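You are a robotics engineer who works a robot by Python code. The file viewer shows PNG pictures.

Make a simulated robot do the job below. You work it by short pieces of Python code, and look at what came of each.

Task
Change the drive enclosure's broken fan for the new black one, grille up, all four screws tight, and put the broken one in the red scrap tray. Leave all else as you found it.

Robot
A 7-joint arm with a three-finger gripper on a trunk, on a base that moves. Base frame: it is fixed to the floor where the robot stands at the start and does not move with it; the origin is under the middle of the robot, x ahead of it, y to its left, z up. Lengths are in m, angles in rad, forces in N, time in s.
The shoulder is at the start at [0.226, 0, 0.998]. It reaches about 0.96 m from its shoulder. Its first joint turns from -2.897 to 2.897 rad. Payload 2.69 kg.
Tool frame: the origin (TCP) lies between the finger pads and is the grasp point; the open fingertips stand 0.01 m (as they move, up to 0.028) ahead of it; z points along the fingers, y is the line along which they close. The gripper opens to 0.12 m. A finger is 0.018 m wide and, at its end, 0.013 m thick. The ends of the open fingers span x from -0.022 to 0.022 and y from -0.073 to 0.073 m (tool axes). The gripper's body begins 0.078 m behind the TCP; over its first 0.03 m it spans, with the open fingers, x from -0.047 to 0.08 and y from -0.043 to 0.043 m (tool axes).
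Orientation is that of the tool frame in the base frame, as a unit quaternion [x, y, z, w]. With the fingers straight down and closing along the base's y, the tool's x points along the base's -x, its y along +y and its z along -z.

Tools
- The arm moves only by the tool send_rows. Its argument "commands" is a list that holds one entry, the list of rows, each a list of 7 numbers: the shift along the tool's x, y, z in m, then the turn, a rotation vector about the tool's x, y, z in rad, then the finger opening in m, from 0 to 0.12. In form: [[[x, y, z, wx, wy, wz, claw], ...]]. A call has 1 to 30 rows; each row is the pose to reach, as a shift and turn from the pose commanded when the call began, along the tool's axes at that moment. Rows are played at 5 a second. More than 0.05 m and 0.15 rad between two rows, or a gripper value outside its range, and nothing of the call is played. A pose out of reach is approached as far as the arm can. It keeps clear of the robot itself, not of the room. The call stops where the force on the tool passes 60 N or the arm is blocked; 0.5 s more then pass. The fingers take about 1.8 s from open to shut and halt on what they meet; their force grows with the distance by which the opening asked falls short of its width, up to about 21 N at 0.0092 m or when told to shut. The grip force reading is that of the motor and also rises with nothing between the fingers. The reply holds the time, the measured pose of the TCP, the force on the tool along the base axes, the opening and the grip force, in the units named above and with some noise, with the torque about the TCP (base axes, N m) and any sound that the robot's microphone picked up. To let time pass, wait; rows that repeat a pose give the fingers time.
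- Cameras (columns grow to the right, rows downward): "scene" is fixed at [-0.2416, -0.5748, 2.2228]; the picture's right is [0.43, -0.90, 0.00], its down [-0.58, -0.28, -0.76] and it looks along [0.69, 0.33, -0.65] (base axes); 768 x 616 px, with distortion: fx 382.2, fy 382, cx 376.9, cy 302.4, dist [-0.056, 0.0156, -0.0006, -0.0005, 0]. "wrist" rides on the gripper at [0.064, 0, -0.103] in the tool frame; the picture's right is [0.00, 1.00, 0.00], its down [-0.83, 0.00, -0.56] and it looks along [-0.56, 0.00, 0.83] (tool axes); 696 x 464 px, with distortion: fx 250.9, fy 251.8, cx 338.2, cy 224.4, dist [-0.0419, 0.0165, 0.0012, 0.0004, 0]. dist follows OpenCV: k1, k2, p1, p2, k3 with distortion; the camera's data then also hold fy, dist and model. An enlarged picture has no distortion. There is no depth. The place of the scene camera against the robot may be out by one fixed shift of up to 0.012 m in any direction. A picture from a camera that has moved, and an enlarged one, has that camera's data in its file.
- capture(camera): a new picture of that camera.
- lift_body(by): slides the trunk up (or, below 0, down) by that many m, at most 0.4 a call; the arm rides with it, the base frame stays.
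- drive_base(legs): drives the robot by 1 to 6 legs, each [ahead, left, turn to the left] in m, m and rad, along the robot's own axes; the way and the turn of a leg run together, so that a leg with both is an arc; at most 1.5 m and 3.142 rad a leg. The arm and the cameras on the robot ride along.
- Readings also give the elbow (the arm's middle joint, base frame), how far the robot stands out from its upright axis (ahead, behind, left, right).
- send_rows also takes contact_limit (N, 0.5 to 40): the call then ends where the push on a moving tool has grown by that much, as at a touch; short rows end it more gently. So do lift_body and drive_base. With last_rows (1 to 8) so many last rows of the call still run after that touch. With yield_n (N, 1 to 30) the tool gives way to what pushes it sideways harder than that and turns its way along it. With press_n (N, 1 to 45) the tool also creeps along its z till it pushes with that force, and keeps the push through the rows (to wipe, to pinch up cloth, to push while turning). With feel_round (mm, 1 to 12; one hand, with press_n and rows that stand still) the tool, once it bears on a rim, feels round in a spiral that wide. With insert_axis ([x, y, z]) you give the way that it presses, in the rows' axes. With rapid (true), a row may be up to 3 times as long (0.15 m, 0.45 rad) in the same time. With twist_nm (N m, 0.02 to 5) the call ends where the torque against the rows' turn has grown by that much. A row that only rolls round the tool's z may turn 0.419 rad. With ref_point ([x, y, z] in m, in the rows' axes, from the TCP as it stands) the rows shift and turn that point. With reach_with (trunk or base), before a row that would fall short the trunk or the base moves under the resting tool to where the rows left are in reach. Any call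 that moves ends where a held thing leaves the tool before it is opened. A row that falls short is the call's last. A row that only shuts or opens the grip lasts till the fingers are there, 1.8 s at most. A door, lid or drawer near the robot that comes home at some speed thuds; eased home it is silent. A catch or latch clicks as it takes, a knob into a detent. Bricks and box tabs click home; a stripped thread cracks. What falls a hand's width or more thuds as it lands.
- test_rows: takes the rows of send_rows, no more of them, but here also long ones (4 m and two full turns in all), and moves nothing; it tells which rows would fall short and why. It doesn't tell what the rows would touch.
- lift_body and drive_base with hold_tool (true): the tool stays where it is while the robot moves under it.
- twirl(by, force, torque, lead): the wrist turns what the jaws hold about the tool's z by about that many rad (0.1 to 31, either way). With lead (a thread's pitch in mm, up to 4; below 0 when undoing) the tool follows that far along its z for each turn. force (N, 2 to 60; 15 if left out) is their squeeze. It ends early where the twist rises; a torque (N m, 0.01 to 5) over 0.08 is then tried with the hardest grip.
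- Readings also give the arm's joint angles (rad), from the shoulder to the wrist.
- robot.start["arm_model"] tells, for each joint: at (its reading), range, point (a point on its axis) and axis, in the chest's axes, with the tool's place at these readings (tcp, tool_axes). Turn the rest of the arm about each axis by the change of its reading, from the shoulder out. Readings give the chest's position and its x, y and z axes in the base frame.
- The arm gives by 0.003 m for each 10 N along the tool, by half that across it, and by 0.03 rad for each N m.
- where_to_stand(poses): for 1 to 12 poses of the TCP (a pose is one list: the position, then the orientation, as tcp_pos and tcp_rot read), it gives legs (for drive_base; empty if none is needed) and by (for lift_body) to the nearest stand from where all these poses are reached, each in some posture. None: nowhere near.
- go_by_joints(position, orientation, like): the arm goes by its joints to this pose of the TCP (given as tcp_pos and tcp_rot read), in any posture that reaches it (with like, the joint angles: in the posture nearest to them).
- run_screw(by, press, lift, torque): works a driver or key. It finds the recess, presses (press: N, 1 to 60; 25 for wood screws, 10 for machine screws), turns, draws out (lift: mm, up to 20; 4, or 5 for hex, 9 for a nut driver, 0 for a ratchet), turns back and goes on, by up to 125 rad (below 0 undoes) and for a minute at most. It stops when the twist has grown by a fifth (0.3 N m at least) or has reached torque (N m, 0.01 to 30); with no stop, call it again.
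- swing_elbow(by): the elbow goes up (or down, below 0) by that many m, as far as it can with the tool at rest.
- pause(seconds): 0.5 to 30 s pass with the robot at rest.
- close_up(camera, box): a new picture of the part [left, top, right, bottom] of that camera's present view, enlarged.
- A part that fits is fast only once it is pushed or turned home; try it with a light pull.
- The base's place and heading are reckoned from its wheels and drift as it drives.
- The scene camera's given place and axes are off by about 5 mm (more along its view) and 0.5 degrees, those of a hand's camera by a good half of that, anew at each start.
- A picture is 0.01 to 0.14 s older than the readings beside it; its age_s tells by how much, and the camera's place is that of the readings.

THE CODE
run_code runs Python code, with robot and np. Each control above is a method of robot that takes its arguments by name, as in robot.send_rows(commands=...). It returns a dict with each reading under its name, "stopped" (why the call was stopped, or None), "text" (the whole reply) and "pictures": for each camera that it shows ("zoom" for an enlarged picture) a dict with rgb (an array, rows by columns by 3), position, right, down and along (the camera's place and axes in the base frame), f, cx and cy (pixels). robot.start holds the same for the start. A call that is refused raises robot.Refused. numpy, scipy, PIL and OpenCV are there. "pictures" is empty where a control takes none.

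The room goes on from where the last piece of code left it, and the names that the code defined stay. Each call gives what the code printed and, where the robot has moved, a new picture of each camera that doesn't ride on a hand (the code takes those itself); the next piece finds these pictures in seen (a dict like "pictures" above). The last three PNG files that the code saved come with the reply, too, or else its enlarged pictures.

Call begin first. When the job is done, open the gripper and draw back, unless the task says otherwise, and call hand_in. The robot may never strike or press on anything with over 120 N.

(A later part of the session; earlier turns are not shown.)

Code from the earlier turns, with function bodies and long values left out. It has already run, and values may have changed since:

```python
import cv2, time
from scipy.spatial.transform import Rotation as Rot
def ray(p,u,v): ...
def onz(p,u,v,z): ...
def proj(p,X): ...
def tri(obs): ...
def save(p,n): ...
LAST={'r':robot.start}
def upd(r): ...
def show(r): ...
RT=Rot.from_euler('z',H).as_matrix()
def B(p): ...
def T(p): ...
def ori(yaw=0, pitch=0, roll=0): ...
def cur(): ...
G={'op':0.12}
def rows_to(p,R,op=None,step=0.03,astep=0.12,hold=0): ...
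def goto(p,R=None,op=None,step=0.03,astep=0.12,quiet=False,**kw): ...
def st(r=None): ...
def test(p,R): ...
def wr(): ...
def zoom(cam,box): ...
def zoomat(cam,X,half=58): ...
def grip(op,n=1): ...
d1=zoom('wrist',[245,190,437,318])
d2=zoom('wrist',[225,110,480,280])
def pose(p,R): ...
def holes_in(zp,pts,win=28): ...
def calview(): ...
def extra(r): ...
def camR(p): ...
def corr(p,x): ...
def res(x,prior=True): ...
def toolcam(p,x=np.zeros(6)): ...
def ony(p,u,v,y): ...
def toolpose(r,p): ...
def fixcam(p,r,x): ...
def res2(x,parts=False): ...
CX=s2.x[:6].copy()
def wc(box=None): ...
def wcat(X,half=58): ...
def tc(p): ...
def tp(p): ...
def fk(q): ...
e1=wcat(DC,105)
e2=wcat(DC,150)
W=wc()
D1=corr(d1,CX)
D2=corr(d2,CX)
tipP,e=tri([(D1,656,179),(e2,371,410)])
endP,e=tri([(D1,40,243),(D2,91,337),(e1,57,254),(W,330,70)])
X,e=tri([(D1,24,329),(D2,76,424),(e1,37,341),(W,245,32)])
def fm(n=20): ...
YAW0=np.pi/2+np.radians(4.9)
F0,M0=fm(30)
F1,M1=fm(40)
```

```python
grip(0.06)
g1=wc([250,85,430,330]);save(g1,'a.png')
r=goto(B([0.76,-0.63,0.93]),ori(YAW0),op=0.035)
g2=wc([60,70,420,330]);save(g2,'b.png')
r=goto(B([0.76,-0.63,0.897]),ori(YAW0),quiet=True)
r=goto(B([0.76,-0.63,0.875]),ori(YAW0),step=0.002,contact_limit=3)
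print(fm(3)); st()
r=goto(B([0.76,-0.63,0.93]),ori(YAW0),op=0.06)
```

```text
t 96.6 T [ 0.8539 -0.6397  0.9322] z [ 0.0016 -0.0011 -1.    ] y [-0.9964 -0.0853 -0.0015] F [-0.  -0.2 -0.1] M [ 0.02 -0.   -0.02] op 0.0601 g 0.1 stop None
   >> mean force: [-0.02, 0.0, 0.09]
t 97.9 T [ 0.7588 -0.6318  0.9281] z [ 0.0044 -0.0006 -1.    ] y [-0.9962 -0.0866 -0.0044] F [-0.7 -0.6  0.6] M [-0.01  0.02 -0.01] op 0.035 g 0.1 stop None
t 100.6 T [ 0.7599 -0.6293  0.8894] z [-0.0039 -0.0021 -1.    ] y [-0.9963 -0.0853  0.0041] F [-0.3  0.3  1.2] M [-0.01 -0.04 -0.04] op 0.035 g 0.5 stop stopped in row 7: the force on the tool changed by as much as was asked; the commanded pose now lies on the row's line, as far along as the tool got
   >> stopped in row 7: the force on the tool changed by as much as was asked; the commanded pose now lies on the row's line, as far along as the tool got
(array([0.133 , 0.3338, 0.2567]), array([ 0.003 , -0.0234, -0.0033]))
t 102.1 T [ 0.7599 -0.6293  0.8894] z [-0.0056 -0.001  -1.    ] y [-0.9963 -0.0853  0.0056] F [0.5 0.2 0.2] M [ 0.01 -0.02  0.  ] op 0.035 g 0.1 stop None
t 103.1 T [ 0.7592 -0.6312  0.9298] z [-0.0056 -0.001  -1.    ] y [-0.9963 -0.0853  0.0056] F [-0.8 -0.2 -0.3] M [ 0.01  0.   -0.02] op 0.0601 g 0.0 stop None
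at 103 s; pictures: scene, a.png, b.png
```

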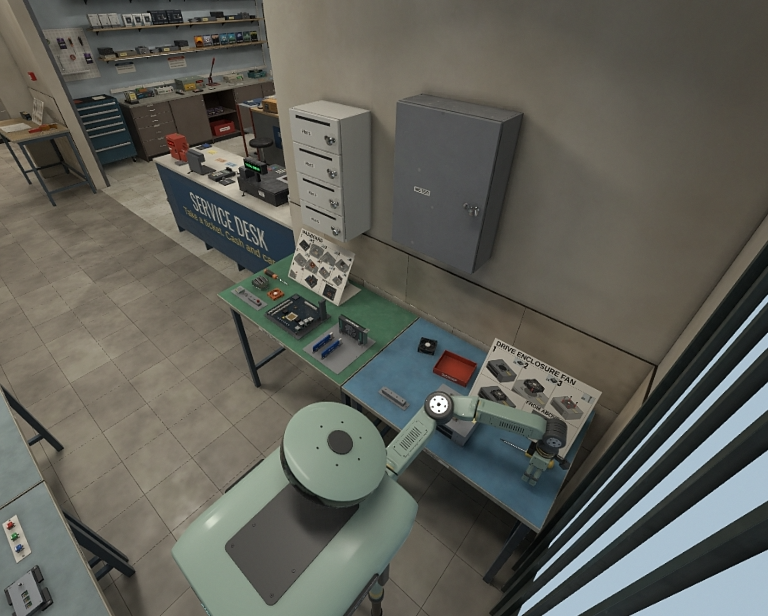

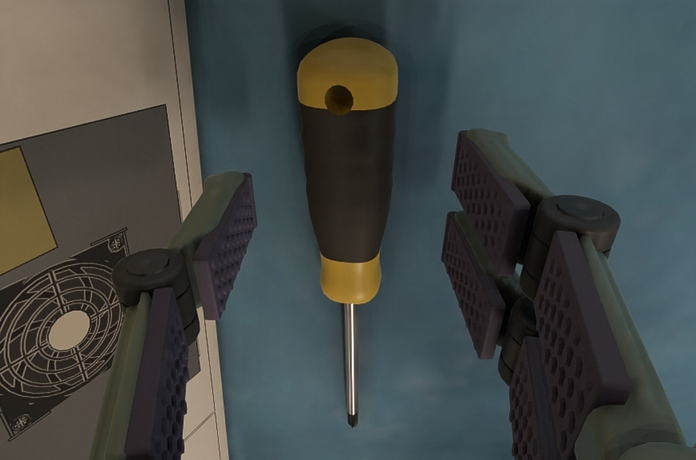

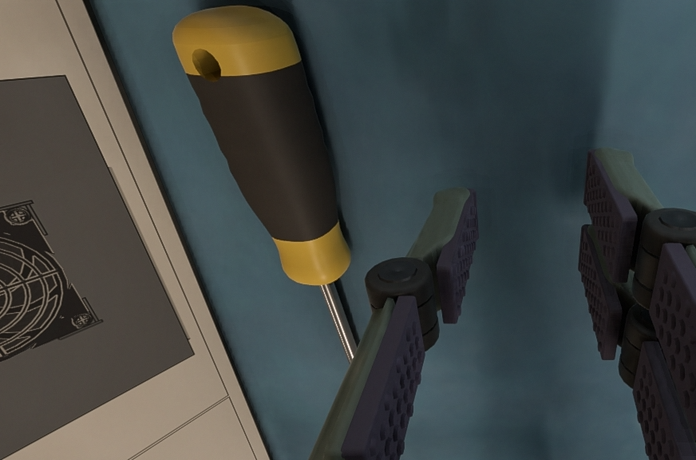

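```python
TZ=0.862
X,e=tri([(g1,339,99),(g2,207,64)]);print('hole',T(X),e)
X,e=tri([(g1,350,296),(g2,324,278)]);print('collar',T(X),e)
print('tip',T(onz(g1,353,427,0.864)),'end',T(onz(g1,348,39,0.878)))
for v,ul,ur in [(80,298,398),(130,302,395),(200,307,390),(255,321,380),(280,320,382)]:
    a=onz(g1,ul,v,0.877);b=onz(g1,ur,v,0.877);print(T((a+b)/2),np.linalg.norm(a-b))
```

```text
hole [ 0.8595 -0.6662  0.8895] [0.00055, 0.00055]
collar [ 0.8471 -0.5759  0.8694] [0.00061, 0.00061]
tip [ 0.8357 -0.4764  0.864 ] end [ 0.8581 -0.6809  0.878 ]
[ 0.857  -0.6687  0.877 ] 0.03243490398158009
[ 0.8552 -0.6524  0.877 ] 0.03196973996975887
[ 0.8527 -0.626   0.877 ] 0.031141318539290405
[ 0.8496 -0.6017  0.877 ] 0.02385041543101641
[ 0.8482 -0.5894  0.877 ] 0.025977281571240504
at 103 s; pictures: none, as the robot has not moved
```

```python
YAW0=np.pi/2+np.radians(6.2)
r=goto(B([0.8516,-0.621,0.93]),ori(YAW0),op=0.06,quiet=True)
r=goto(B([0.8516,-0.621,0.892]),ori(YAW0),contact_limit=5)
grip(0.04);grip(0.0,3)
def rel(d=(0,0,0),w=(0,0,0),n=1,hold=0,op=None,quiet=False,**kw):
    # d, w in table axes, from the commanded pose
    if op is not None: G['op']=op
    R0=cur()[1];dd=R0.T@B(d);ww=R0.T@B(w)
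    rows=[[*map(float,dd*i/n),*map(float,ww*i/n),float(G['op'])] for i in range(1,n+1)]
    r=upd(robot.send_rows(commands=[rows+[rows[-1]]*hold],**kw))
    if not quiet or r['stopped']: st(r)
    if not quiet: extra(r)
    return r
ims=[wc([250,120,430,330])['rgb']];ims2=[zoomat('scene',cur()[0]+B([0,0.03,0]),36)['rgb']]
for k in range(2):
    rel((0,0,0.005),n=2)
    ims.append(wc([250,120,430,330])['rgb']);ims2.append(zoomat('scene',cur()[0]+B([0,0.03,0]),36)['rgb'])
save(np.hstack([i[:,200:500] for i in ims]),'a.png');save(np.hstack([cv2.resize(i,None,fx=.65,fy=.65) for i in ims2]),'b.png')
print(fm(10));st()
```

```text
t 106.3 T [ 0.8508 -0.6217  0.8899] z [ 0.0022  0.0033 -1.    ] y [-0.9937 -0.112  -0.0026] F [ 0.7 -0.2  0.3] M [-0.03  0.    0.02] op 0.0601 g 0.0 stop None
t 107.1 T [ 0.8508 -0.6217  0.8899] z [ 0.0022  0.0033 -1.    ] y [-0.9937 -0.112  -0.0026] F [ 0.1 -0.6 -0.3] M [ 0.   -0.01  0.02] op 0.0401 g 0.1 stop None
   >> mean force: [0.51, -0.04, 0.01]
t 108.3 T [ 0.8509 -0.6218  0.89  ] z [ 0.0039  0.0022 -1.    ] y [-0.9937 -0.112  -0.0041] F [ 0.6 -0.8  0.2] M [-0.01 -0.    0.02] op 0.0332 g 20.8 stop None
   >> mean force: [0.18, -0.1, 0.08]
t 109.0 T [ 0.8503 -0.6209  0.8964] z [ 0.0022  0.0033 -1.    ] y [-0.9937 -0.112  -0.0026] F [ 0.4  0.2 -1. ] M [-0.01 -0.01  0.  ] op 0.0332 g 20.6 stop None
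t 109.7 T [ 0.851  -0.6199  0.9007] z [ 0.0022  0.0033 -1.    ] y [-0.9937 -0.112  -0.0026] F [-0.6  0.   0.1] M [-0.04  0.02 -0.01] op 0.0332 g 20.9 stop None
(array([-0.0559, -0.0568, -0.911 ]), array([-0.0385, -0.0033, -0.003 ]))
t 114.8 T [ 0.8511 -0.6229  0.9021] z [ 0.0022  0.0033 -1.    ] y [-0.9937 -0.112  -0.0026] F [ 0.5  0.4 -1.2] M [-0.04 -0.    0.01] op 0.0332 g 21.1 stop None
at 115 s; pictures: scene, a.png, b.png
```

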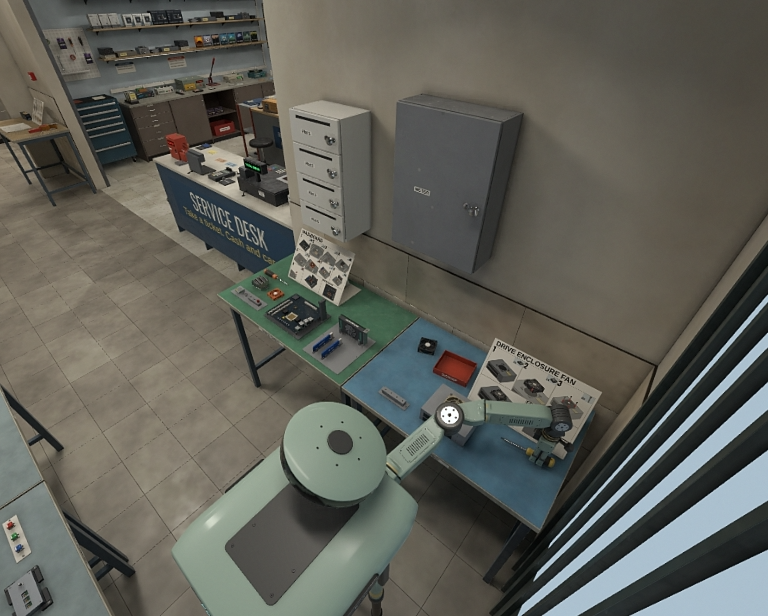

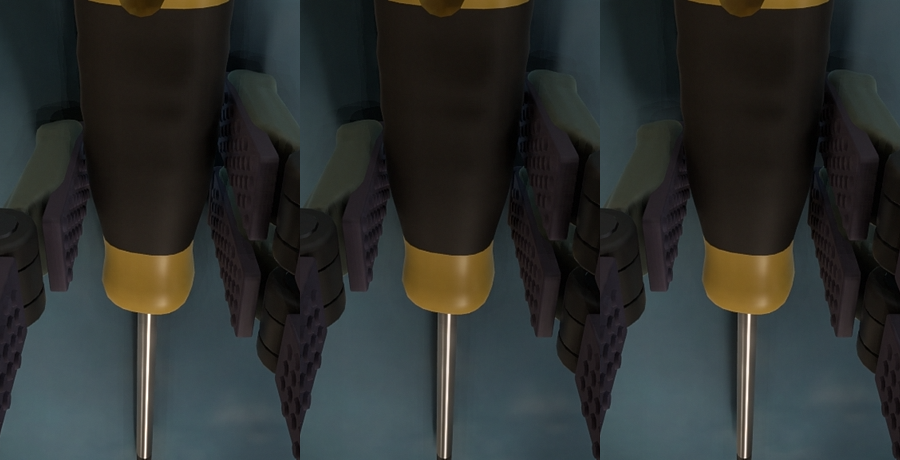

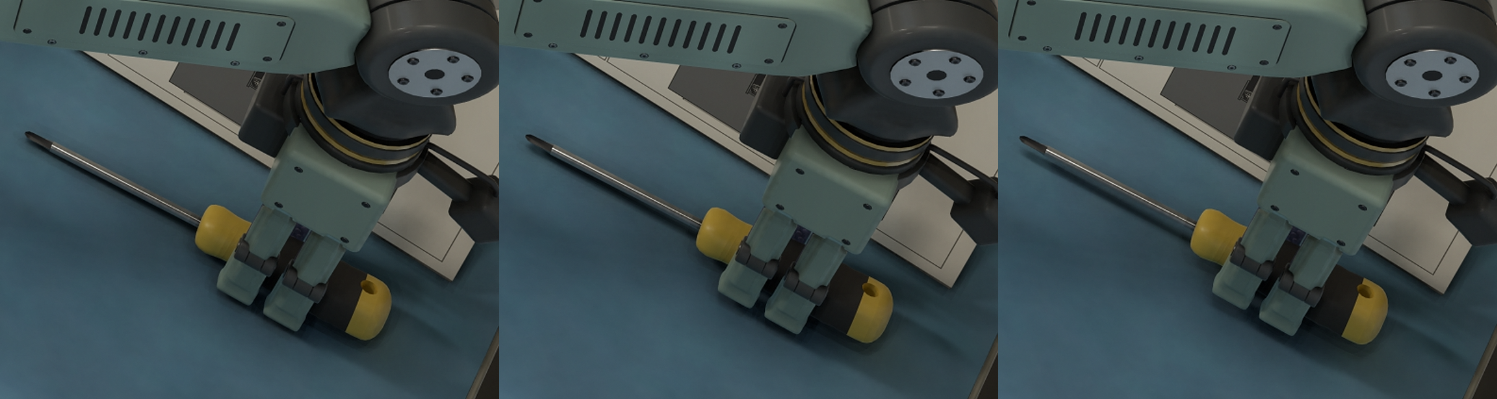

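```python
def testpath(poses,op=None):
    p0,R0=cur();rows=[];pp,RR=p0,R0;idx=[]
    for p,R in poses:
        w=Rot.from_matrix(RR.T@R).as_rotvec();n=int(max(1,np.ceil(np.linalg.norm(w)/0.8)))
        for i in range(1,n+1):
            pi=pp+(np.array(p)-pp)*i/n;Ri=RR@Rot.from_rotvec(w*i/n).as_matrix()
            rows.append([*map(float,R0.T@(pi-p0)),*map(float,Rot.from_matrix(R0.T@Ri).as_rotvec()),G['op'] if op is None else op])
        idx.append(len(rows));pp,RR=np.array(p),R
    try: print(idx,robot.test_rows(commands=[rows])['text'])
    except robot.Refused as e: print('refused',e)
for Y in (-0.64,-0.55,-0.45,-0.1,0.0,0.08):
    print(Y)
    testpath([(B([0.80,-0.6,0.98]),ori(YAW0)),(B([0.6,-0.6,1.0]),ori(0.3)),(B([0.6,Y,1.0]),ori(0.3)),(B([0.612,Y,0.89]),ori()),(B([0.58,Y,0.96]),ori()),(B([0.53,Y,0.93]),ori(0,0.8)),(B([0.51,Y,0.88]),ori(0,1.51)),(B([0.6,Y,0.88]),ori(0,1.51)),(B([0.6,Y,0.96]),ori(0,1.51))])
print(fm(30))
save(wc([250,120,430,330]),'a.png')
```

```text
-0.64
[1, 3, 4, 5, 6, 7, 8, 9, 10] would fall short: row 8, 9, 10 (row 8: joint 2, 6 at its end (1 is at the shoulder); short by 0.026 m and 0.401 rad; another posture of the arm reaches the last pose; with reach_with the robot looks for a place from which the rows are in reach)
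-0.55
[1, 3, 4, 5, 6, 7, 8, 9, 10] would fall short: row 8, 9, 10 (row 8: joint 2, 4, 6 at its end (1 is at the shoulder); short by 0.034 m and 0.489 rad; another posture of the arm reaches the last pose; with reach_with the robot looks for a place from which the rows are in reach)
-0.45
[1, 3, 4, 5, 6, 7, 8, 9, 10] would fall short: row 7, 8, 9, 10 (row 7: joint 4 at its end (1 is at the shoulder); short by 0.023 m and 0.349 rad; the last pose is in reach with the trunk moved by -0.25 m; with reach_with the robot looks for a place from which the rows are in reach)
-0.1
[1, 3, 4, 5, 6, 7, 8, 9, 10] would fall short: row 7, 8, 9, 10 (row 7: joint 4 at its end (1 is at the shoulder); short by 0.023 m and 0.349 rad; the last pose is in reach with the trunk moved by -0.25 m; with reach_with the robot looks for a place from which the rows are in reach)
0.0
[1, 3, 4, 5, 6, 7, 8, 9, 10] would fall short: row 7, 8, 9, 10 (row 7: the arm would meet the robot's body; short by 0.016 m and 0.244 rad; another posture of the arm reaches the last pose; with reach_with the robot looks for a place from which the rows are in reach)
0.08
[1, 3, 4, 5, 6, 7, 8, 9, 10] would fall short: row 6, 7, 8, 9, 10 (row 6: joint 6, 7 at its end (1 is at the shoulder); short by 0.01 m and 0.0 rad; another posture of the arm reaches the last pose; with reach_with the robot looks for a place from which the rows are in reach)
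(array([ 0.0666, -0.0235, -0.809 ]), array([-0.0283, -0.0088,  0.0033]))
at 130 s; pictures: scene, a.png
```

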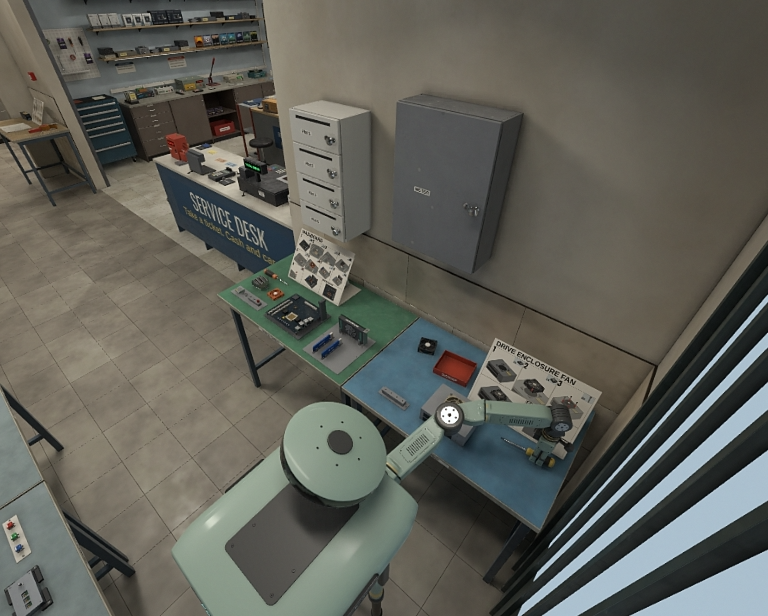

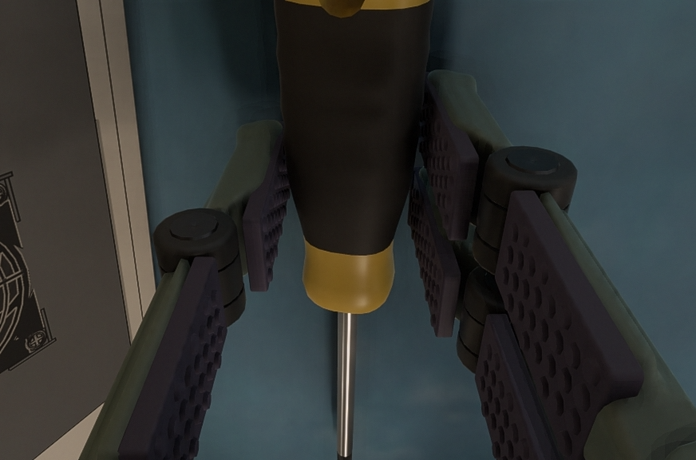

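```python
for dx in (0.10,0.14,0.2):
  for Y in (-0.6,-0.5,-0.4,-0.1,0.0,0.08):
    print(dx,Y,end=' ')
    testpath([(B([0.80,-0.6,0.98]),ori(YAW0)),(B([0.7,-0.6,1.0]),ori(0.3)),(B([0.6+dx,Y,1.0]),ori(0.3)),(B([0.58+dx,Y,0.96]),ori()),(B([0.53+dx,Y,0.93]),ori(0,0.8)),(B([0.52+dx,Y,0.885]),ori(0,1.51)),(B([0.6+dx,Y,0.88]),ori(0,1.51)),(B([0.6+dx,Y,0.96]),ori(0,1.51)),(B([0.6+dx,Y,1.1]),ori(0,0))])
```

```text
0.1 -0.6 [1, 3, 4, 5, 6, 7, 8, 9, 11] would fall short: row 7 (row 7: joint 2, 6 at its end (1 is at the shoulder); short by 0.008 m and 0.122 rad; another posture of the arm reaches the last pose; with reach_with the robot looks for a place from which the rows are in reach)
0.1 -0.5 [1, 3, 4, 5, 6, 7, 8, 9, 11] would fall short: row 7, 8 (row 7: joint 4 at its end (1 is at the shoulder); short by 0.035 m and 0.611 rad; another posture of the arm reaches the last pose; with reach_with the robot looks for a place from which the rows are in reach)
0.1 -0.4 [1, 3, 4, 5, 6, 7, 8, 9, 11] would fall short: row 6, 7, 8, 9, 10 (row 6: joint 4 at its end (1 is at the shoulder); short by 0.012 m and 0.175 rad; another posture of the arm reaches the last pose; with reach_with the robot looks for a place from which the rows are in reach)
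0.1 -0.1 [1, 3, 4, 5, 6, 7, 8, 9, 11] would fall short: row 6, 7, 8, 9, 10 (row 6: joint 4 at its end (1 is at the shoulder); short by 0.005 m and 0.052 rad; another posture of the arm reaches the last pose; with reach_with the robot looks for a place from which the rows are in reach)
0.1 0.0 [1, 3, 4, 5, 6, 7, 8, 9, 11] would fall short: row 7, 8, 9, 10 (row 7: the arm would meet the robot's body; short by 0.037 m and 0.646 rad; another posture of the arm reaches the last pose; with reach_with the robot looks for a place from which the rows are in reach)
0.1 0.08 [1, 3, 4, 5, 6, 7, 8, 9, 11] would fall short: row 5, 6, 7, 8, 9, 10, 11 (row 5: joint 6, 7 at its end (1 is at the shoulder); short by 0.005 m and 0.035 rad; another posture of the arm reaches the last pose; with reach_with the robot looks for a place from which the rows are in reach)
0.14 -0.6 [1, 3, 4, 5, 6, 7, 8, 9, 11] every row is in reach
0.14 -0.5 [1, 3, 4, 5, 6, 7, 8, 9, 11] would fall short: row 7 (row 7: joint 2, 4, 6 at its end (1 is at the shoulder); short by 0.006 m and 0.105 rad; another posture of the arm reaches the last pose; with reach_with the robot looks for a place from which the rows are in reach)
0.14 -0.4 [1, 3, 4, 5, 6, 7, 8, 9, 11] would fall short: row 6, 7, 8, 9, 10 (row 6: joint 4 at its end (1 is at the shoulder); short by 0.004 m and 0.052 rad; another posture of the arm reaches the last pose; with reach_with the robot looks for a place from which the rows are in reach)
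0.14 -0.1 [1, 3, 4, 5, 6, 7, 8, 9, 11] would fall short: row 7, 8, 9 (row 7: joint 4 at its end (1 is at the shoulder); short by 0.042 m and 0.716 rad; another posture of the arm reaches the last pose; with reach_with the robot looks for a place from which the rows are in reach)
0.14 0.0 [1, 3, 4, 5, 6, 7, 8, 9, 11] would fall short: row 7, 8, 9 (row 7: the arm would meet the robot's body; short by 0.03 m and 0.506 rad; another posture of the arm reaches the last pose; with reach_with the robot looks for a place from which the rows are in reach)
0.14 0.08 [1, 3, 4, 5, 6, 7, 8, 9, 11] would fall short: row 5, 6, 7, 8, 9, 10, 11 (row 5: joint 6, 7 at its end (1 is at the shoulder); short by 0.008 m and 0.052 rad; another posture of the arm reaches the last pose; with reach_with the robot looks for a place from which the rows are in reach)
0.2 -0.6 [1, 3, 4, 5, 6, 7, 8, 9, 11] every row is in reach
0.2 -0.5 [1, 3, 4, 5, 6, 7, 8, 9, 11] every row is in reach
0.2 -0.4 [1, 3, 4, 5, 6, 7, 8, 9, 11] would fall short: row 7, 8, 9 (row 7: joint 4 at its end (1 is at the shoulder); short by 0.034 m and 0.593 rad; another posture of the arm reaches the last pose; with reach_with the robot looks for a place from which the rows are in reach)
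0.2 -0.1 [1, 3, 4, 5, 6, 7, 8, 9, 11] would fall short: row 7 (row 7: joint 4 at its end (1 is at the shoulder); short by 0.015 m and 0.244 rad; another posture of the arm reaches the last pose; with reach_with the robot looks for a place from which the rows are in reach)
0.2 0.0 [1, 3, 4, 5, 6, 7, 8, 9, 11] would fall short: row 7, 11 (row 7: the arm would meet the robot's body; short by 0.015 m and 0.262 rad; another posture of the arm reaches the last pose; with reach_with the robot looks for a place from which the rows are in reach)
0.2 0.08 [1, 3, 4, 5, 6, 7, 8, 9, 11] would fall short: row 5, 6, 7, 11 (row 5: joint 6, 7 at its end (1 is at the shoulder); short by 0.023 m and 0.157 rad; another posture of the arm reaches the last pose; with reach_with the robot looks for a place from which the rows are in reach)
at 130 s; pictures: scene
```

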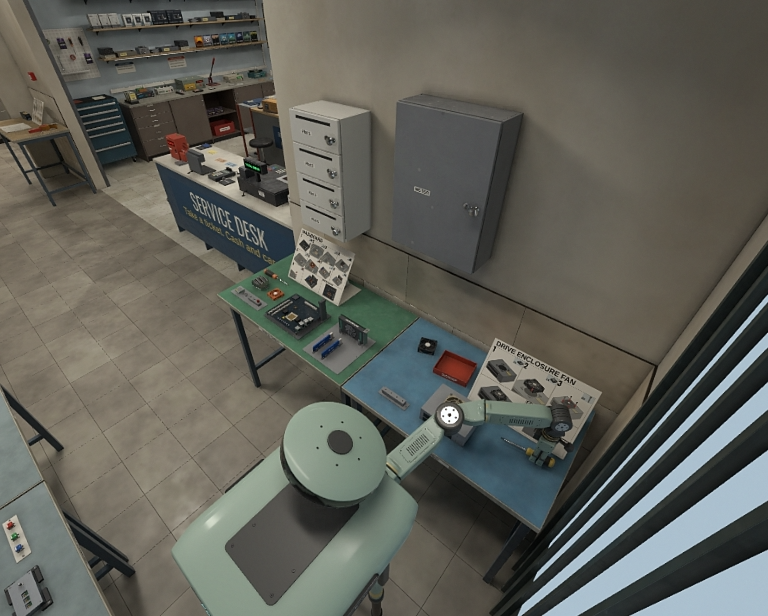

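```python
PICK_T=np.array([0.8510,-0.6215,0.890]);PICK_YAW=YAW0
r=goto(B([0.84,-0.621,0.91]),ori(YAW0),step=0.005,quiet=True)
r=goto(B([0.71,-0.61,0.91]),ori(YAW0),step=0.01)
r=goto(B([0.70,-0.60,0.91]),ori(0),step=0.01,astep=0.07)
r=goto(B([0.66,-0.60,0.91]),ori(0),step=0.008)
W=wc();save(W,'a.png');print(LAST['r']['joint angles'])
```

```text
t 134.1 T [ 0.7092 -0.6108  0.9096] z [-0.0017  0.0011 -1.    ] y [-0.9943 -0.1064  0.0015] F [-0.6  0.3 -2. ] M [-0.03  0.01  0.02] op 0.0332 g 20.6 stop None
t 139.4 T [ 0.7007 -0.6004  0.9105] z [-0.0014 -0.0042 -1.    ] y [-0.0012  1.     -0.0042] F [ 0.6  0.3 -0.9] M [0.06 0.03 0.  ] op 0.0332 g 20.4 stop None
t 140.9 T [ 0.6603 -0.6001  0.9102] z [ 0.0005 -0.004  -1.    ] y [-0.0032  1.     -0.004 ] F [-0.2  0.5 -1.2] M [0.02 0.05 0.03] op 0.0332 g 20.8 stop None
[-0.19, 1.81, 1.386, 1.763, 1.3, 1.698, 1.525]
at 141 s; pictures: scene, a.png
```

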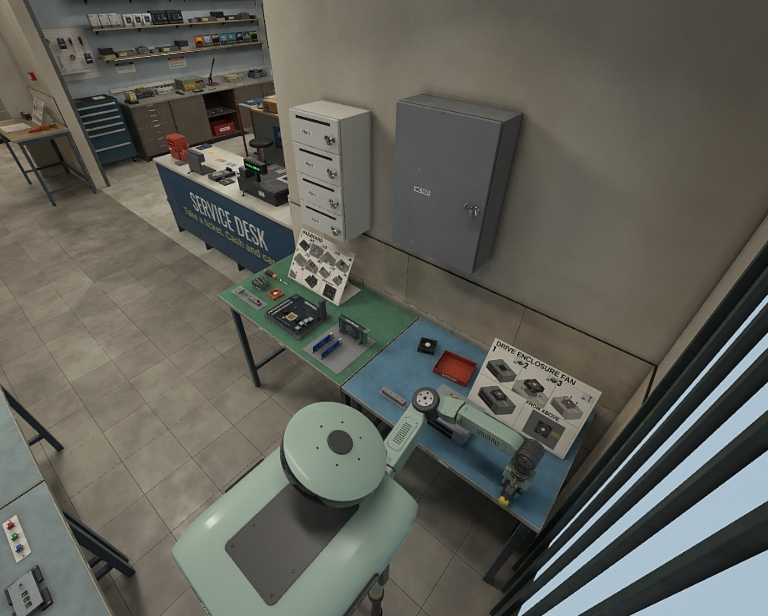

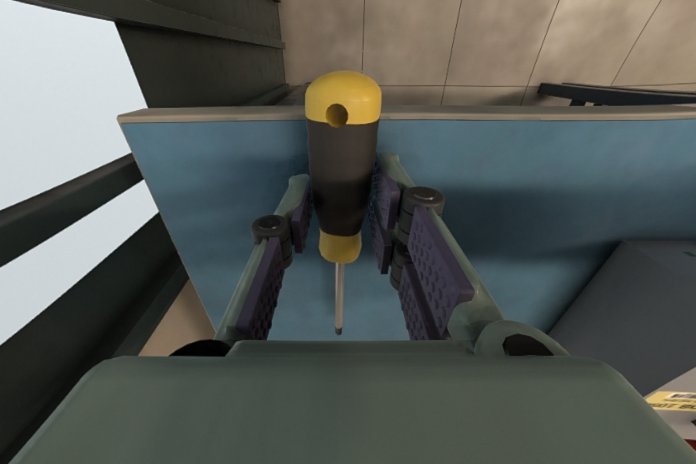

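```python
z=wc([250,120,430,330]);save(z,'a.png')
z2=wc([380,70,500,150]);save(z2,'b.png')
for uv in [(250,121),(450,120),(121,123)]: print(T(onz(W,*uv,TZ)))
q=tc(W)
for uv in [(338,333),(343,71)]:
    o,d=ray(q,*uv);print(o,d)
print(T(onz(W,338,333,0.884)))
```

```text
[ 0.6267 -0.6531  0.862 ]
[ 0.6254 -0.5377  0.862 ]
[ 0.6273 -0.7297  0.862 ]
[ 0.0638 -0.0026 -0.1037] [-0.8399  0.0027  0.5427]
[ 0.0638 -0.0026 -0.1037] [-0.0335  0.0182  0.9993]
[ 0.798  -0.6013  0.884 ]
at 141 s; pictures: a.png, b.png
```

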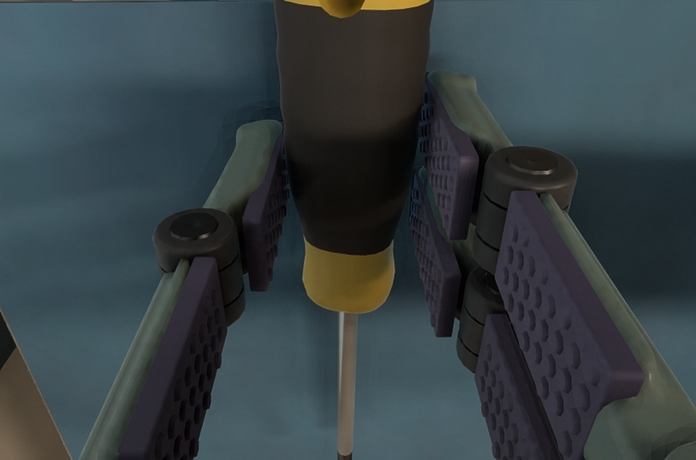

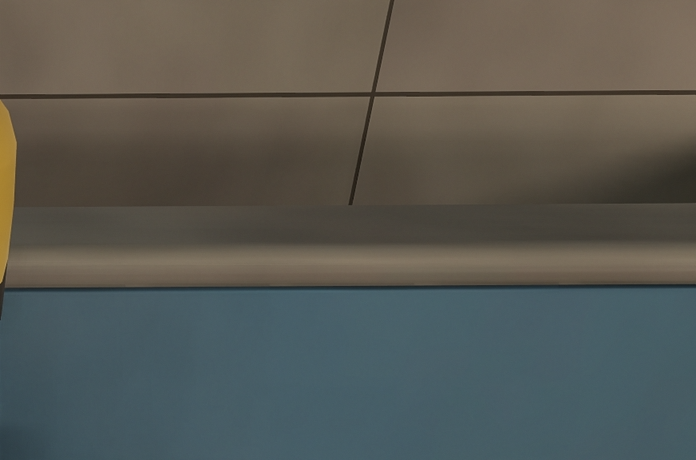

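```python
r=goto(B([0.614,-0.60,0.90]),ori(0),step=0.006)
r=rel((0,0,-0.013),n=10,contact_limit=2.5)
print(fm(4))
grip(0.036,3)
save(wc(),'a.png');save(zoomat('scene',cur()[0]+B([0.03,0.0,0]),36),'b.png')
print(fm(4))
```

```text
t 142.7 T [ 0.6149 -0.5986  0.9003] z [-0.0045  0.0034 -1.    ] y [-0.0012  1.      0.0034] F [-0.6 -0.2 -2. ] M [-0.02  0.04  0.01] op 0.0332 g 21.3 stop None
t 144.8 T [ 0.613  -0.5998  0.8918] z [-0.0045  0.0034 -1.    ] y [-0.0012  1.      0.0034] F [ 1.4  0.4 -0.8] M [-0.   -0.02 -0.03] op 0.0332 g 21.3 stop stopped in row 8: the force on the tool changed by as much as was asked; the commanded pose now lies on the row's line, as far along as the tool got
   >> stopped in row 8: the force on the tool changed by as much as was asked; the commanded pose now lies on the row's line, as far along as the tool got
(array([ 0.5676, -0.1034, -0.02  ]), array([0.0024, 0.0007, 0.0025]))
t 147.6 T [ 0.6155 -0.5999  0.8914] z [-0.0045  0.0034 -1.    ] y [-0.0012  1.      0.0034] F [-0.1  0.2 -0.5] M [-0.02 -0.01 -0.02] op 0.0363 g 0.0 stop None
   >> mean force: [0.01, -0.2, -0.01]
(array([0.1027, 0.0982, 0.01  ]), array([ 0.0059,  0.0068, -0.0075]))
at 150 s; pictures: scene, a.png, b.png
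```

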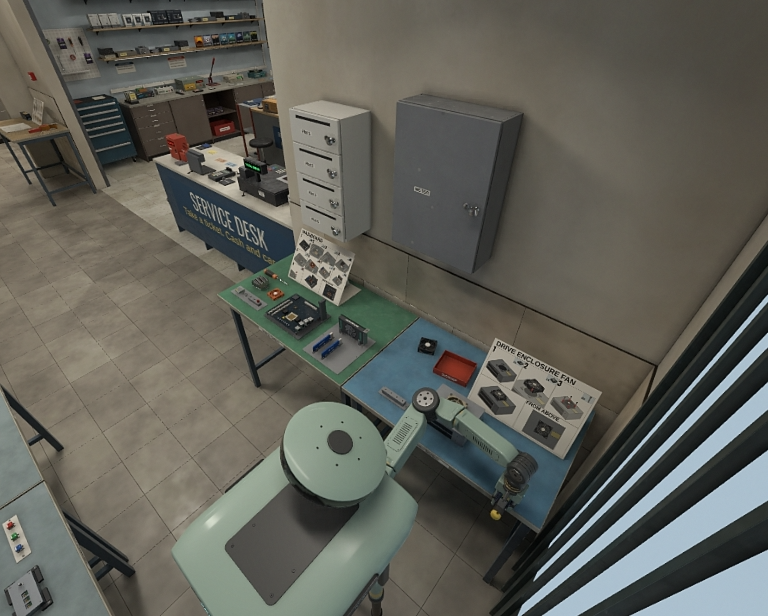

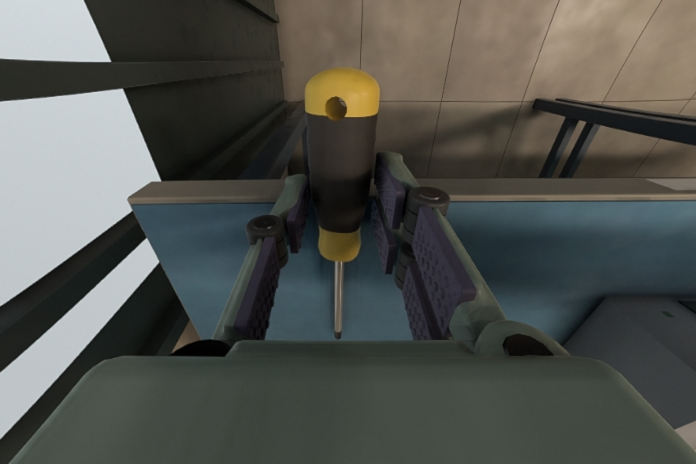

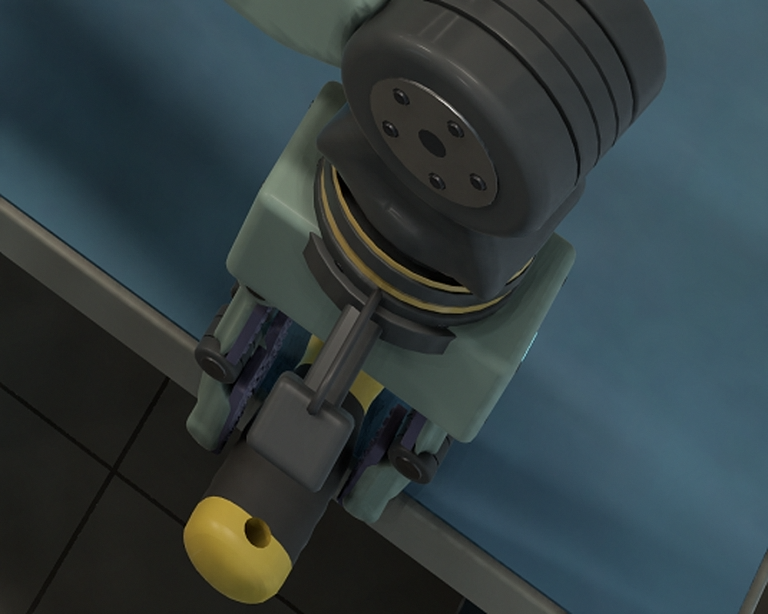

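```python
grip(0.042,3);upd(robot.pause(seconds=2))
a=wc([250,50,430,345])
grip(0.06,2);upd(robot.pause(seconds=2))
b=wc([250,50,430,345])
r=rel((0,0,0.06),n=6)
save(np.hstack([a['rgb'][:,250:450],b['rgb'][:,250:450]]),'a.png')
save(wc(),'b.png')
```

```text
t 150.6 T [ 0.6154 -0.5999  0.8914] z [-0.0045  0.0034 -1.    ] y [-0.0012  1.      0.0034] F [1.2 0.1 0.2] M [-0.01  0.01 -0.02] op 0.042 g 0.1 stop None
   >> mean force: [-0.1, -0.47, -0.21]
t 153.6 T [ 0.6154 -0.5999  0.8914] z [-0.0045  0.0034 -1.    ] y [-0.0012  1.      0.0034] F [-0.2  0.8  0.5] M [-0.02  0.   -0.01] op 0.06 g 0.1 stop None
   >> mean force: [-0.08, 0.06, 0.07]
t 157.2 T [ 0.6158 -0.6001  0.9519] z [-0.0045  0.0034 -1.    ] y [-0.0012  1.      0.0034] F [-0.1  0.3 -0.9] M [0.03 0.04 0.01] op 0.06 g 0.1 stop None
at 157 s; pictures: scene, a.png, b.png
```

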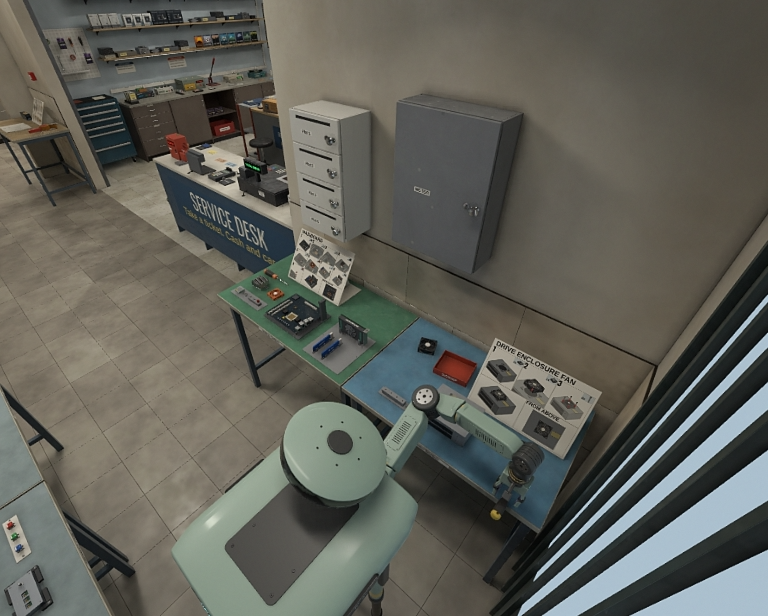

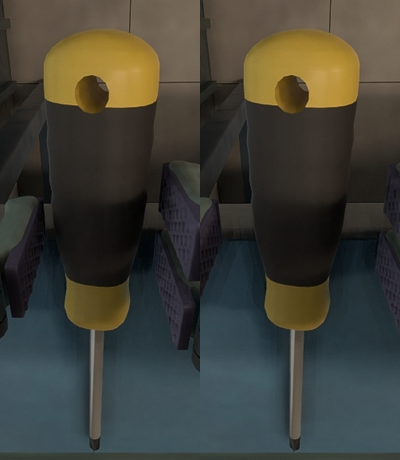

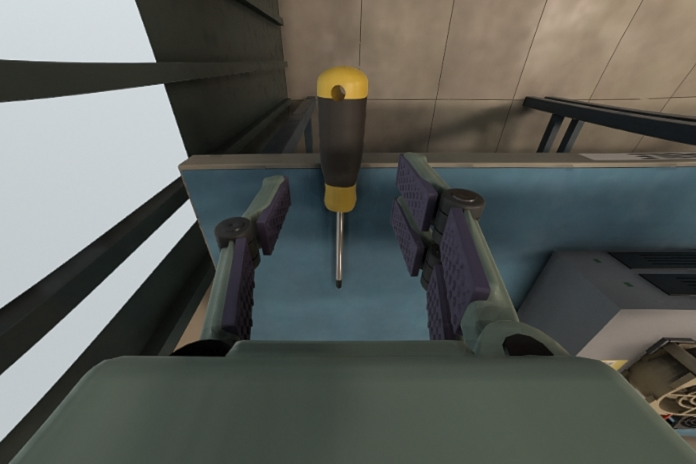

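```python
r=rel((0.03,0,0.04),n=2,op=0.07)
r=upd(robot.drive_base(legs=[[-0.12,0.10,0]]));st(r);print(r['robot x, y, heading'],r['stands out'])
r=goto(B([0.62,-0.60,0.97]),ori())
h1=wcat(B([0.65,-0.6,0.87]),170);save(h1,'a.png')
r=goto(B([0.65,-0.52,0.95]),ori(0.3),op=0.12)
h2=wcat(B([0.65,-0.6,0.87]),190);save(h2,'b.png')
```

```text
t 158.1 T [ 0.644  -0.6005  0.9909] z [-0.0065  0.0032 -1.    ] y [-0.0032  1.      0.0032] F [-0.1  0.1  0.1] M [ 0.02  0.03 -0.02] op 0.0701 g 0.1 stop None
t 159.8 T [ 0.5279 -0.503   0.9926] z [-0.0045  0.0034 -1.    ] y [0.0008 1.     0.0034] F [0.6 0.6 0.4] M [-0.01 -0.    0.  ] op 0.0701 g 0.0 stop None
[-0.0933, -0.1578, -0.269] [0.648, 0.306, 0.306, 0.383]
t 161.3 T [ 0.6162 -0.5982  0.9675] z [-0.011   0.0066 -0.9999] y [0.0008 1.     0.0066] F [-0.7 -0.2  0.5] M [-0.   -0.02  0.03] op 0.0701 g 0.2 stop None
t 162.5 T [ 0.6512 -0.5219  0.9511] z [ 0.0099 -0.0054 -0.9999] y [-0.2955  0.9553 -0.0081] F [0.3 0.3 0.2] M [ 0.   -0.05  0.03] op 0.1199 g 0.0 stop None
at 163 s; pictures: scene, a.png, b.png
```

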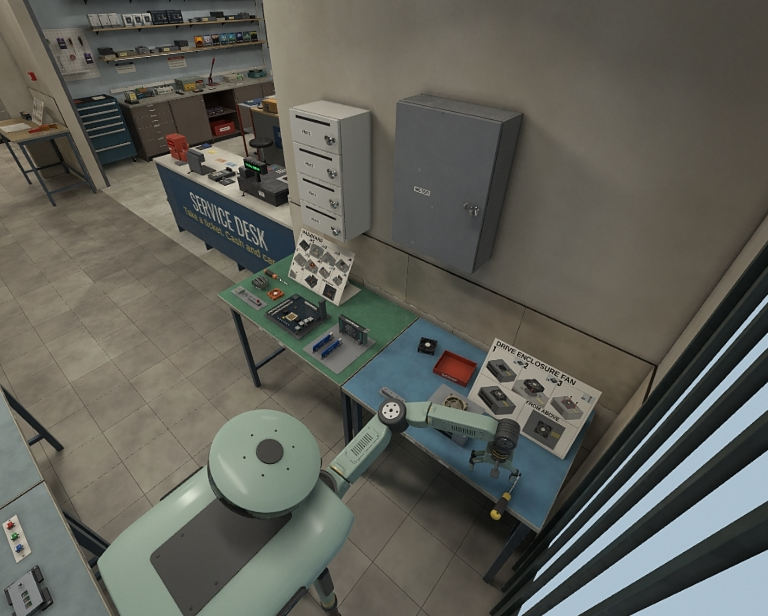

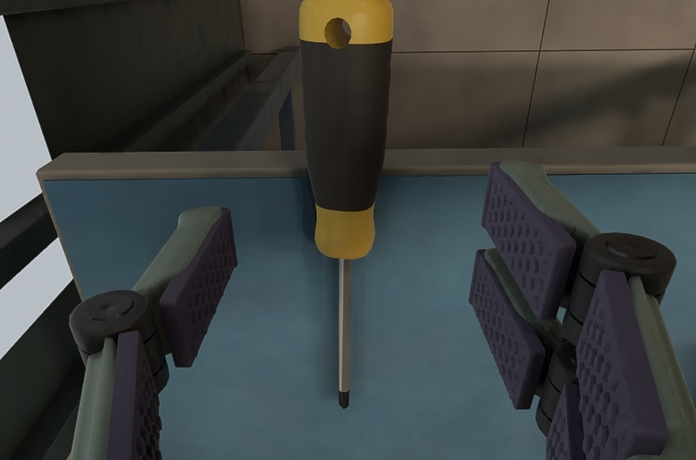

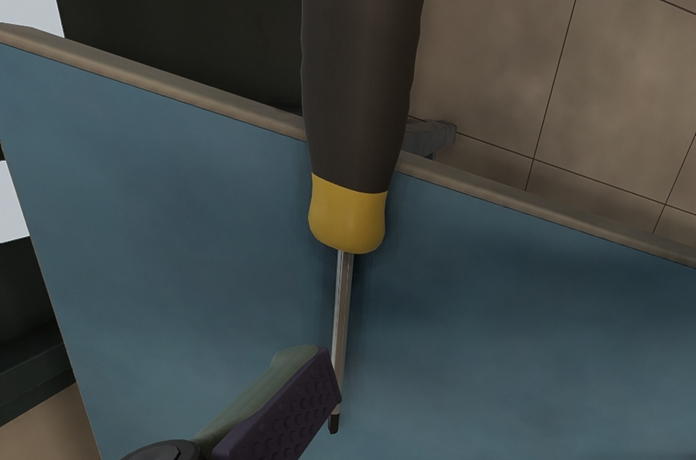

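```python
def plane(p,uvs):
    D=np.array([ray(p,*uv)[1] for uv in uvs]);n=np.linalg.svd(D)[2][-1];return np.array(p['position']),n
def line2(pl):
    N=np.array([n for o,n in pl]);b=np.array([n@o for o,n in pl]);d=np.linalg.svd(N)[2][-1]
    return np.linalg.lstsq(N,b,rcond=None)[0],d
def closest(P,d,p,uv):
    o,r=ray(p,*uv);A=np.stack([d,-r],1);s=np.linalg.lstsq(A,o-P,rcond=None)[0];return P+d*s[0]
P,d=line2([plane(h1,[(346,20),(346,120),(345,235),(345,270),(344,400)]),plane(h2,[(362,10),(356.5,130),(347,220),(345,260),(334,425)])])
if T(d)[0]<0:d=-d
tip=closest(P,d,h1,(344,409));print(T(d),T(tip),T(closest(P,d,h2,(333,434))),T(tip-0.206*d),'hole',T(closest(P,d,h1,(338,33))))
print('edge',T(onz(h1,260,179,TZ)),T(onz(h1,430,176,TZ)),T(onz(h2,250,125,TZ)))
pit=np.pi/2+np.arcsin(d[2]);print(pit)
E=tip-0.206*d
testpath([(B([0.58,-0.6,0.97]),ori()),(B([0.52,-0.6,0.94]),ori(0,0.8)),(E-0.04*d,ori(0,pit)),(E+0.04*d,ori(0,pit)),(E+0.04*d+[0,0,0.08],ori(0,pit)),(B([0.62,-0.55,1.1]),ori(0,0))])
```

```text
[ 0.9995 -0.0064 -0.0324] [ 0.7639 -0.6024  0.8649] [ 0.7624 -0.6024  0.8649] [ 0.558  -0.6011  0.8716] hole [ 0.5707 -0.6011  0.8712]
edge [ 0.6276 -0.6386  0.862 ] [ 0.6262 -0.5648  0.862 ] [ 0.6275 -0.6407  0.862 ]
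1.538341549382572
[1, 2, 3, 4, 5, 7] every row is in reach
at 163 s; pictures: scene
```

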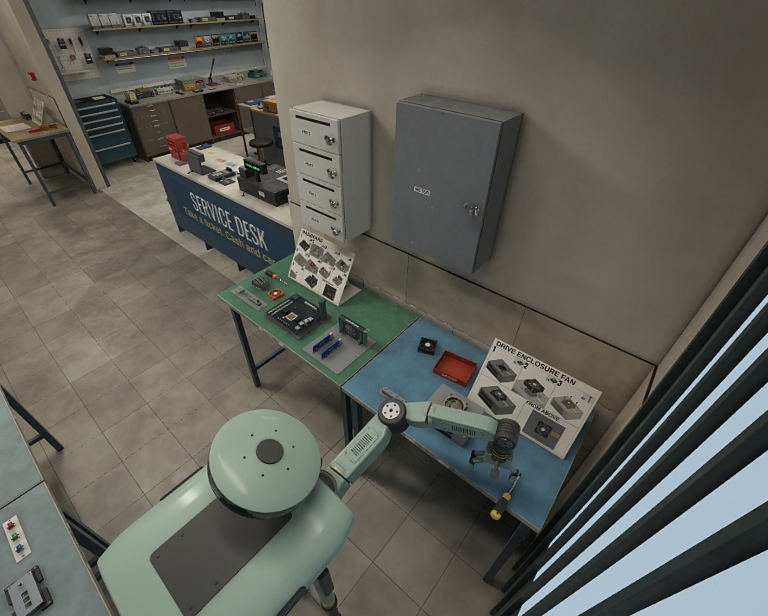

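```python
r=goto(B([0.58,-0.6,0.98]),ori(),op=0.07,quiet=True)
r=goto(B([0.51,-0.6,0.96]),ori(0,0.8),quiet=True)
r=goto(B([0.505,-0.601,0.888]),ori(0,1.48));print(LAST['r']['joint angles'],LAST['r']['text'].split('joints allow')[-1][:60])
k1=wc([220,100,460,260]);save(k1,'a.png')
testpath([(B([0.505,-0.601,0.888]),ori(0,1.48,-1.57))]);testpath([(B([0.505,-0.601,0.888]),ori(0,1.48,1.57))])
```

```text
t 167.4 T [ 0.5045 -0.5987  0.8878] z [ 0.9963 -0.003  -0.0861] y [0.0034 1.     0.0039] F [-0.3  0.6 -0.2] M [ 0.04  0.03 -0.01] op 0.0705 g 0.1 stop None
[0.6, 2.072, 2.232, 2.023, 2.22, 2.021, 0.62]  a turn about the tool's z of: [2.443, -3.491]
trunk travel 
[2] every row is in reach
[2] every row is in reach
at 167 s; pictures: scene, a.png
```

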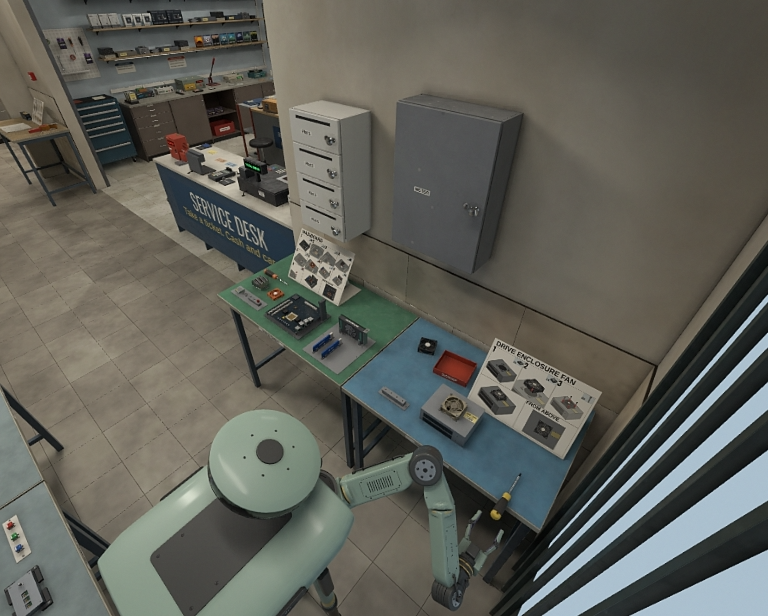

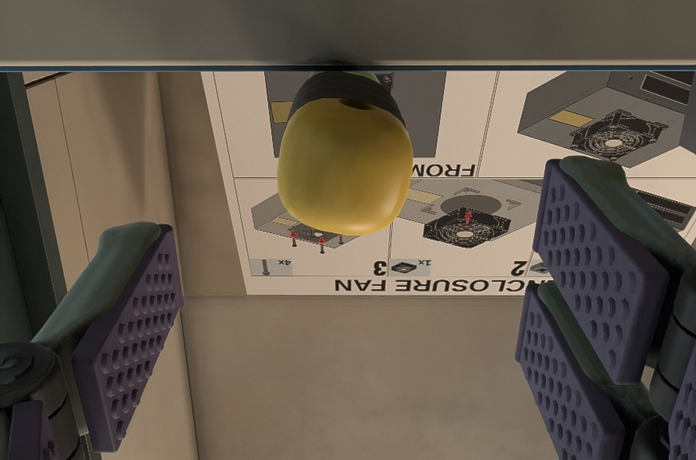

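```python
r=goto(B([0.508,-0.601,0.888]),ori(0,1.48,-1.57),astep=0.14)
k2=wc([240,50,440,200]);save(k2,'a.png');save(wc(),'b.png')
```

```text
t 170.3 T [ 0.5087 -0.6007  0.8876] z [ 0.9954  0.0006 -0.0958] y [-0.0958 -0.0069 -0.9954] F [ 0.2 -0.  -0.7] M [ 0.01 -0.02  0.01] op 0.0705 g 0.0 stop None
at 170 s; pictures: scene, a.png, b.png
```

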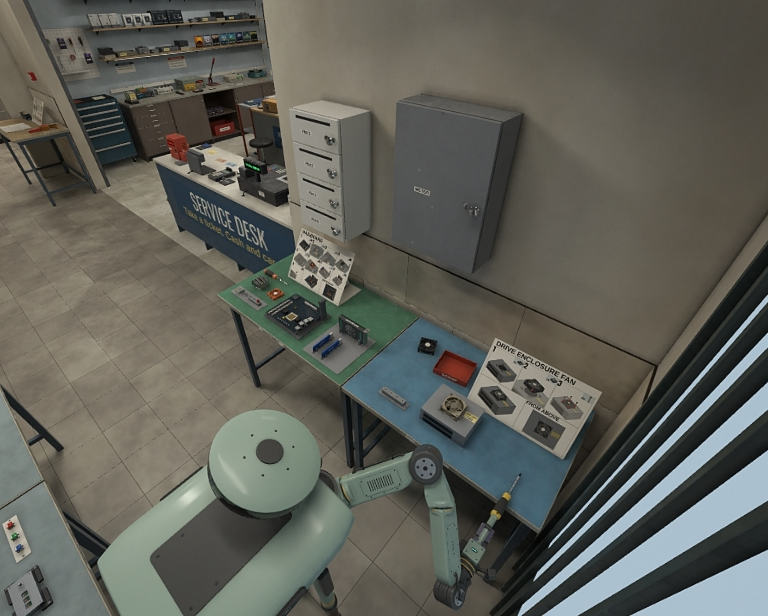

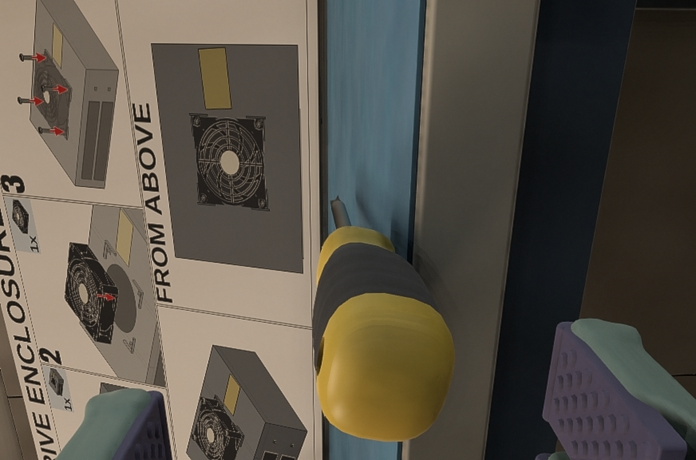

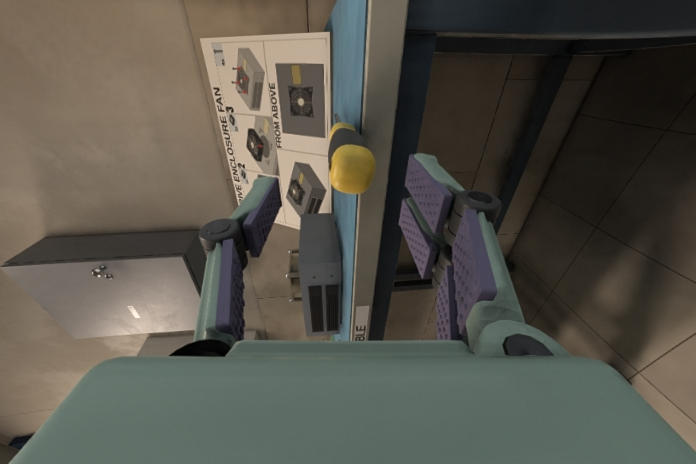

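```python
P,d=line2([plane(h1,[(346,20),(346,120),(345,235),(345,270),(344,400)]),plane(k2,[(336,198),(341,221),(386,364)])])
if T(d)[0]<0:d=-d
tip=closest(P,d,h1,(344,409));print(T(d),T(tip),T(closest(P,d,k2,(336,198))),T(tip-0.206*d),'rear',T(closest(P,d,k2,(386,364))),T(closest(P,d,k1,(345,165))))
print(tri([(k2,386,364),(k1,345,165)])[0]@RT,tri([(k2,386,364),(k1,345,165)])[1])
print('edge',T(tri([(k2,417,220),(k2,417,220.1)])[0]) if False else '')
for n,p,uv in (('mat edge k2',k2,(417,200)),('mat edge k1',k1,(200,69))):
    o,rr=ray(p,*uv);o=T(o);rr=T(rr);print(n,o+rr*(0.627-o[0])/rr[0])
```

```text
[ 0.9995 -0.0064 -0.0299] [ 0.7601 -0.6024  0.8686] [ 0.7681 -0.6024  0.8684] [ 0.5542 -0.601   0.8748] rear [ 0.5693 -0.6011  0.8743] [ 0.5666 -0.6011  0.8744]
[ 0.5683 -0.6013  0.8746] [0.00027, 0.00027]
edge 
mat edge k2 [ 0.627  -0.6261  0.8582]
mat edge k1 [ 0.627  -0.6451  0.86  ]
at 170 s; pictures: none, as the robot has not moved
```

```python
E=tip-0.205*d; DD=d.copy()
pit=np.pi/2+np.arcsin(d[2]);yw=np.arctan2(T(d)[1],T(d)[0])
r=goto(E-0.045*d,ori(yw,pit),astep=0.14,op=0.055)
r=goto(E+0.0*d,ori(yw,pit),step=0.01)
a=wc([250,100,430,260]);save(a,'a.png')
r=goto(E+0.035*d,ori(yw,pit),step=0.005,contact_limit=3)
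b=wc([250,100,430,300]);save(b,'b.png')
save(zoomat('scene',cur()[0],30),'c.png')
print(LAST['r']['joint angles'])
```

```text
t 173.1 T [ 0.5106 -0.6023  0.8761] z [ 0.9996 -0.0084 -0.0287] y [0.0088 0.9999 0.0117] F [ 0.  -0.4  0. ] M [-0.    0.01 -0.01] op 0.0552 g 0.1 stop None
t 174.5 T [ 0.5563 -0.6009  0.8745] z [ 0.9996 -0.003  -0.0296] y [ 0.003   1.     -0.0026] F [ 0.7 -0.2  0.3] M [-0.01  0.02  0.  ] op 0.0552 g 0.2 stop None
t 176.4 T [ 0.5884 -0.6008  0.8751] z [ 0.9995 -0.0058 -0.0324] y [ 0.0057  1.     -0.003 ] F [0.1 0.8 0. ] M [-0.04 -0.   -0.03] op 0.0552 g 0.0 stop None
[0.506, 2.023, 2.316, 1.909, 2.416, 1.906, 0.682]
at 176 s; pictures: scene, a.png, b.png, c.png
```

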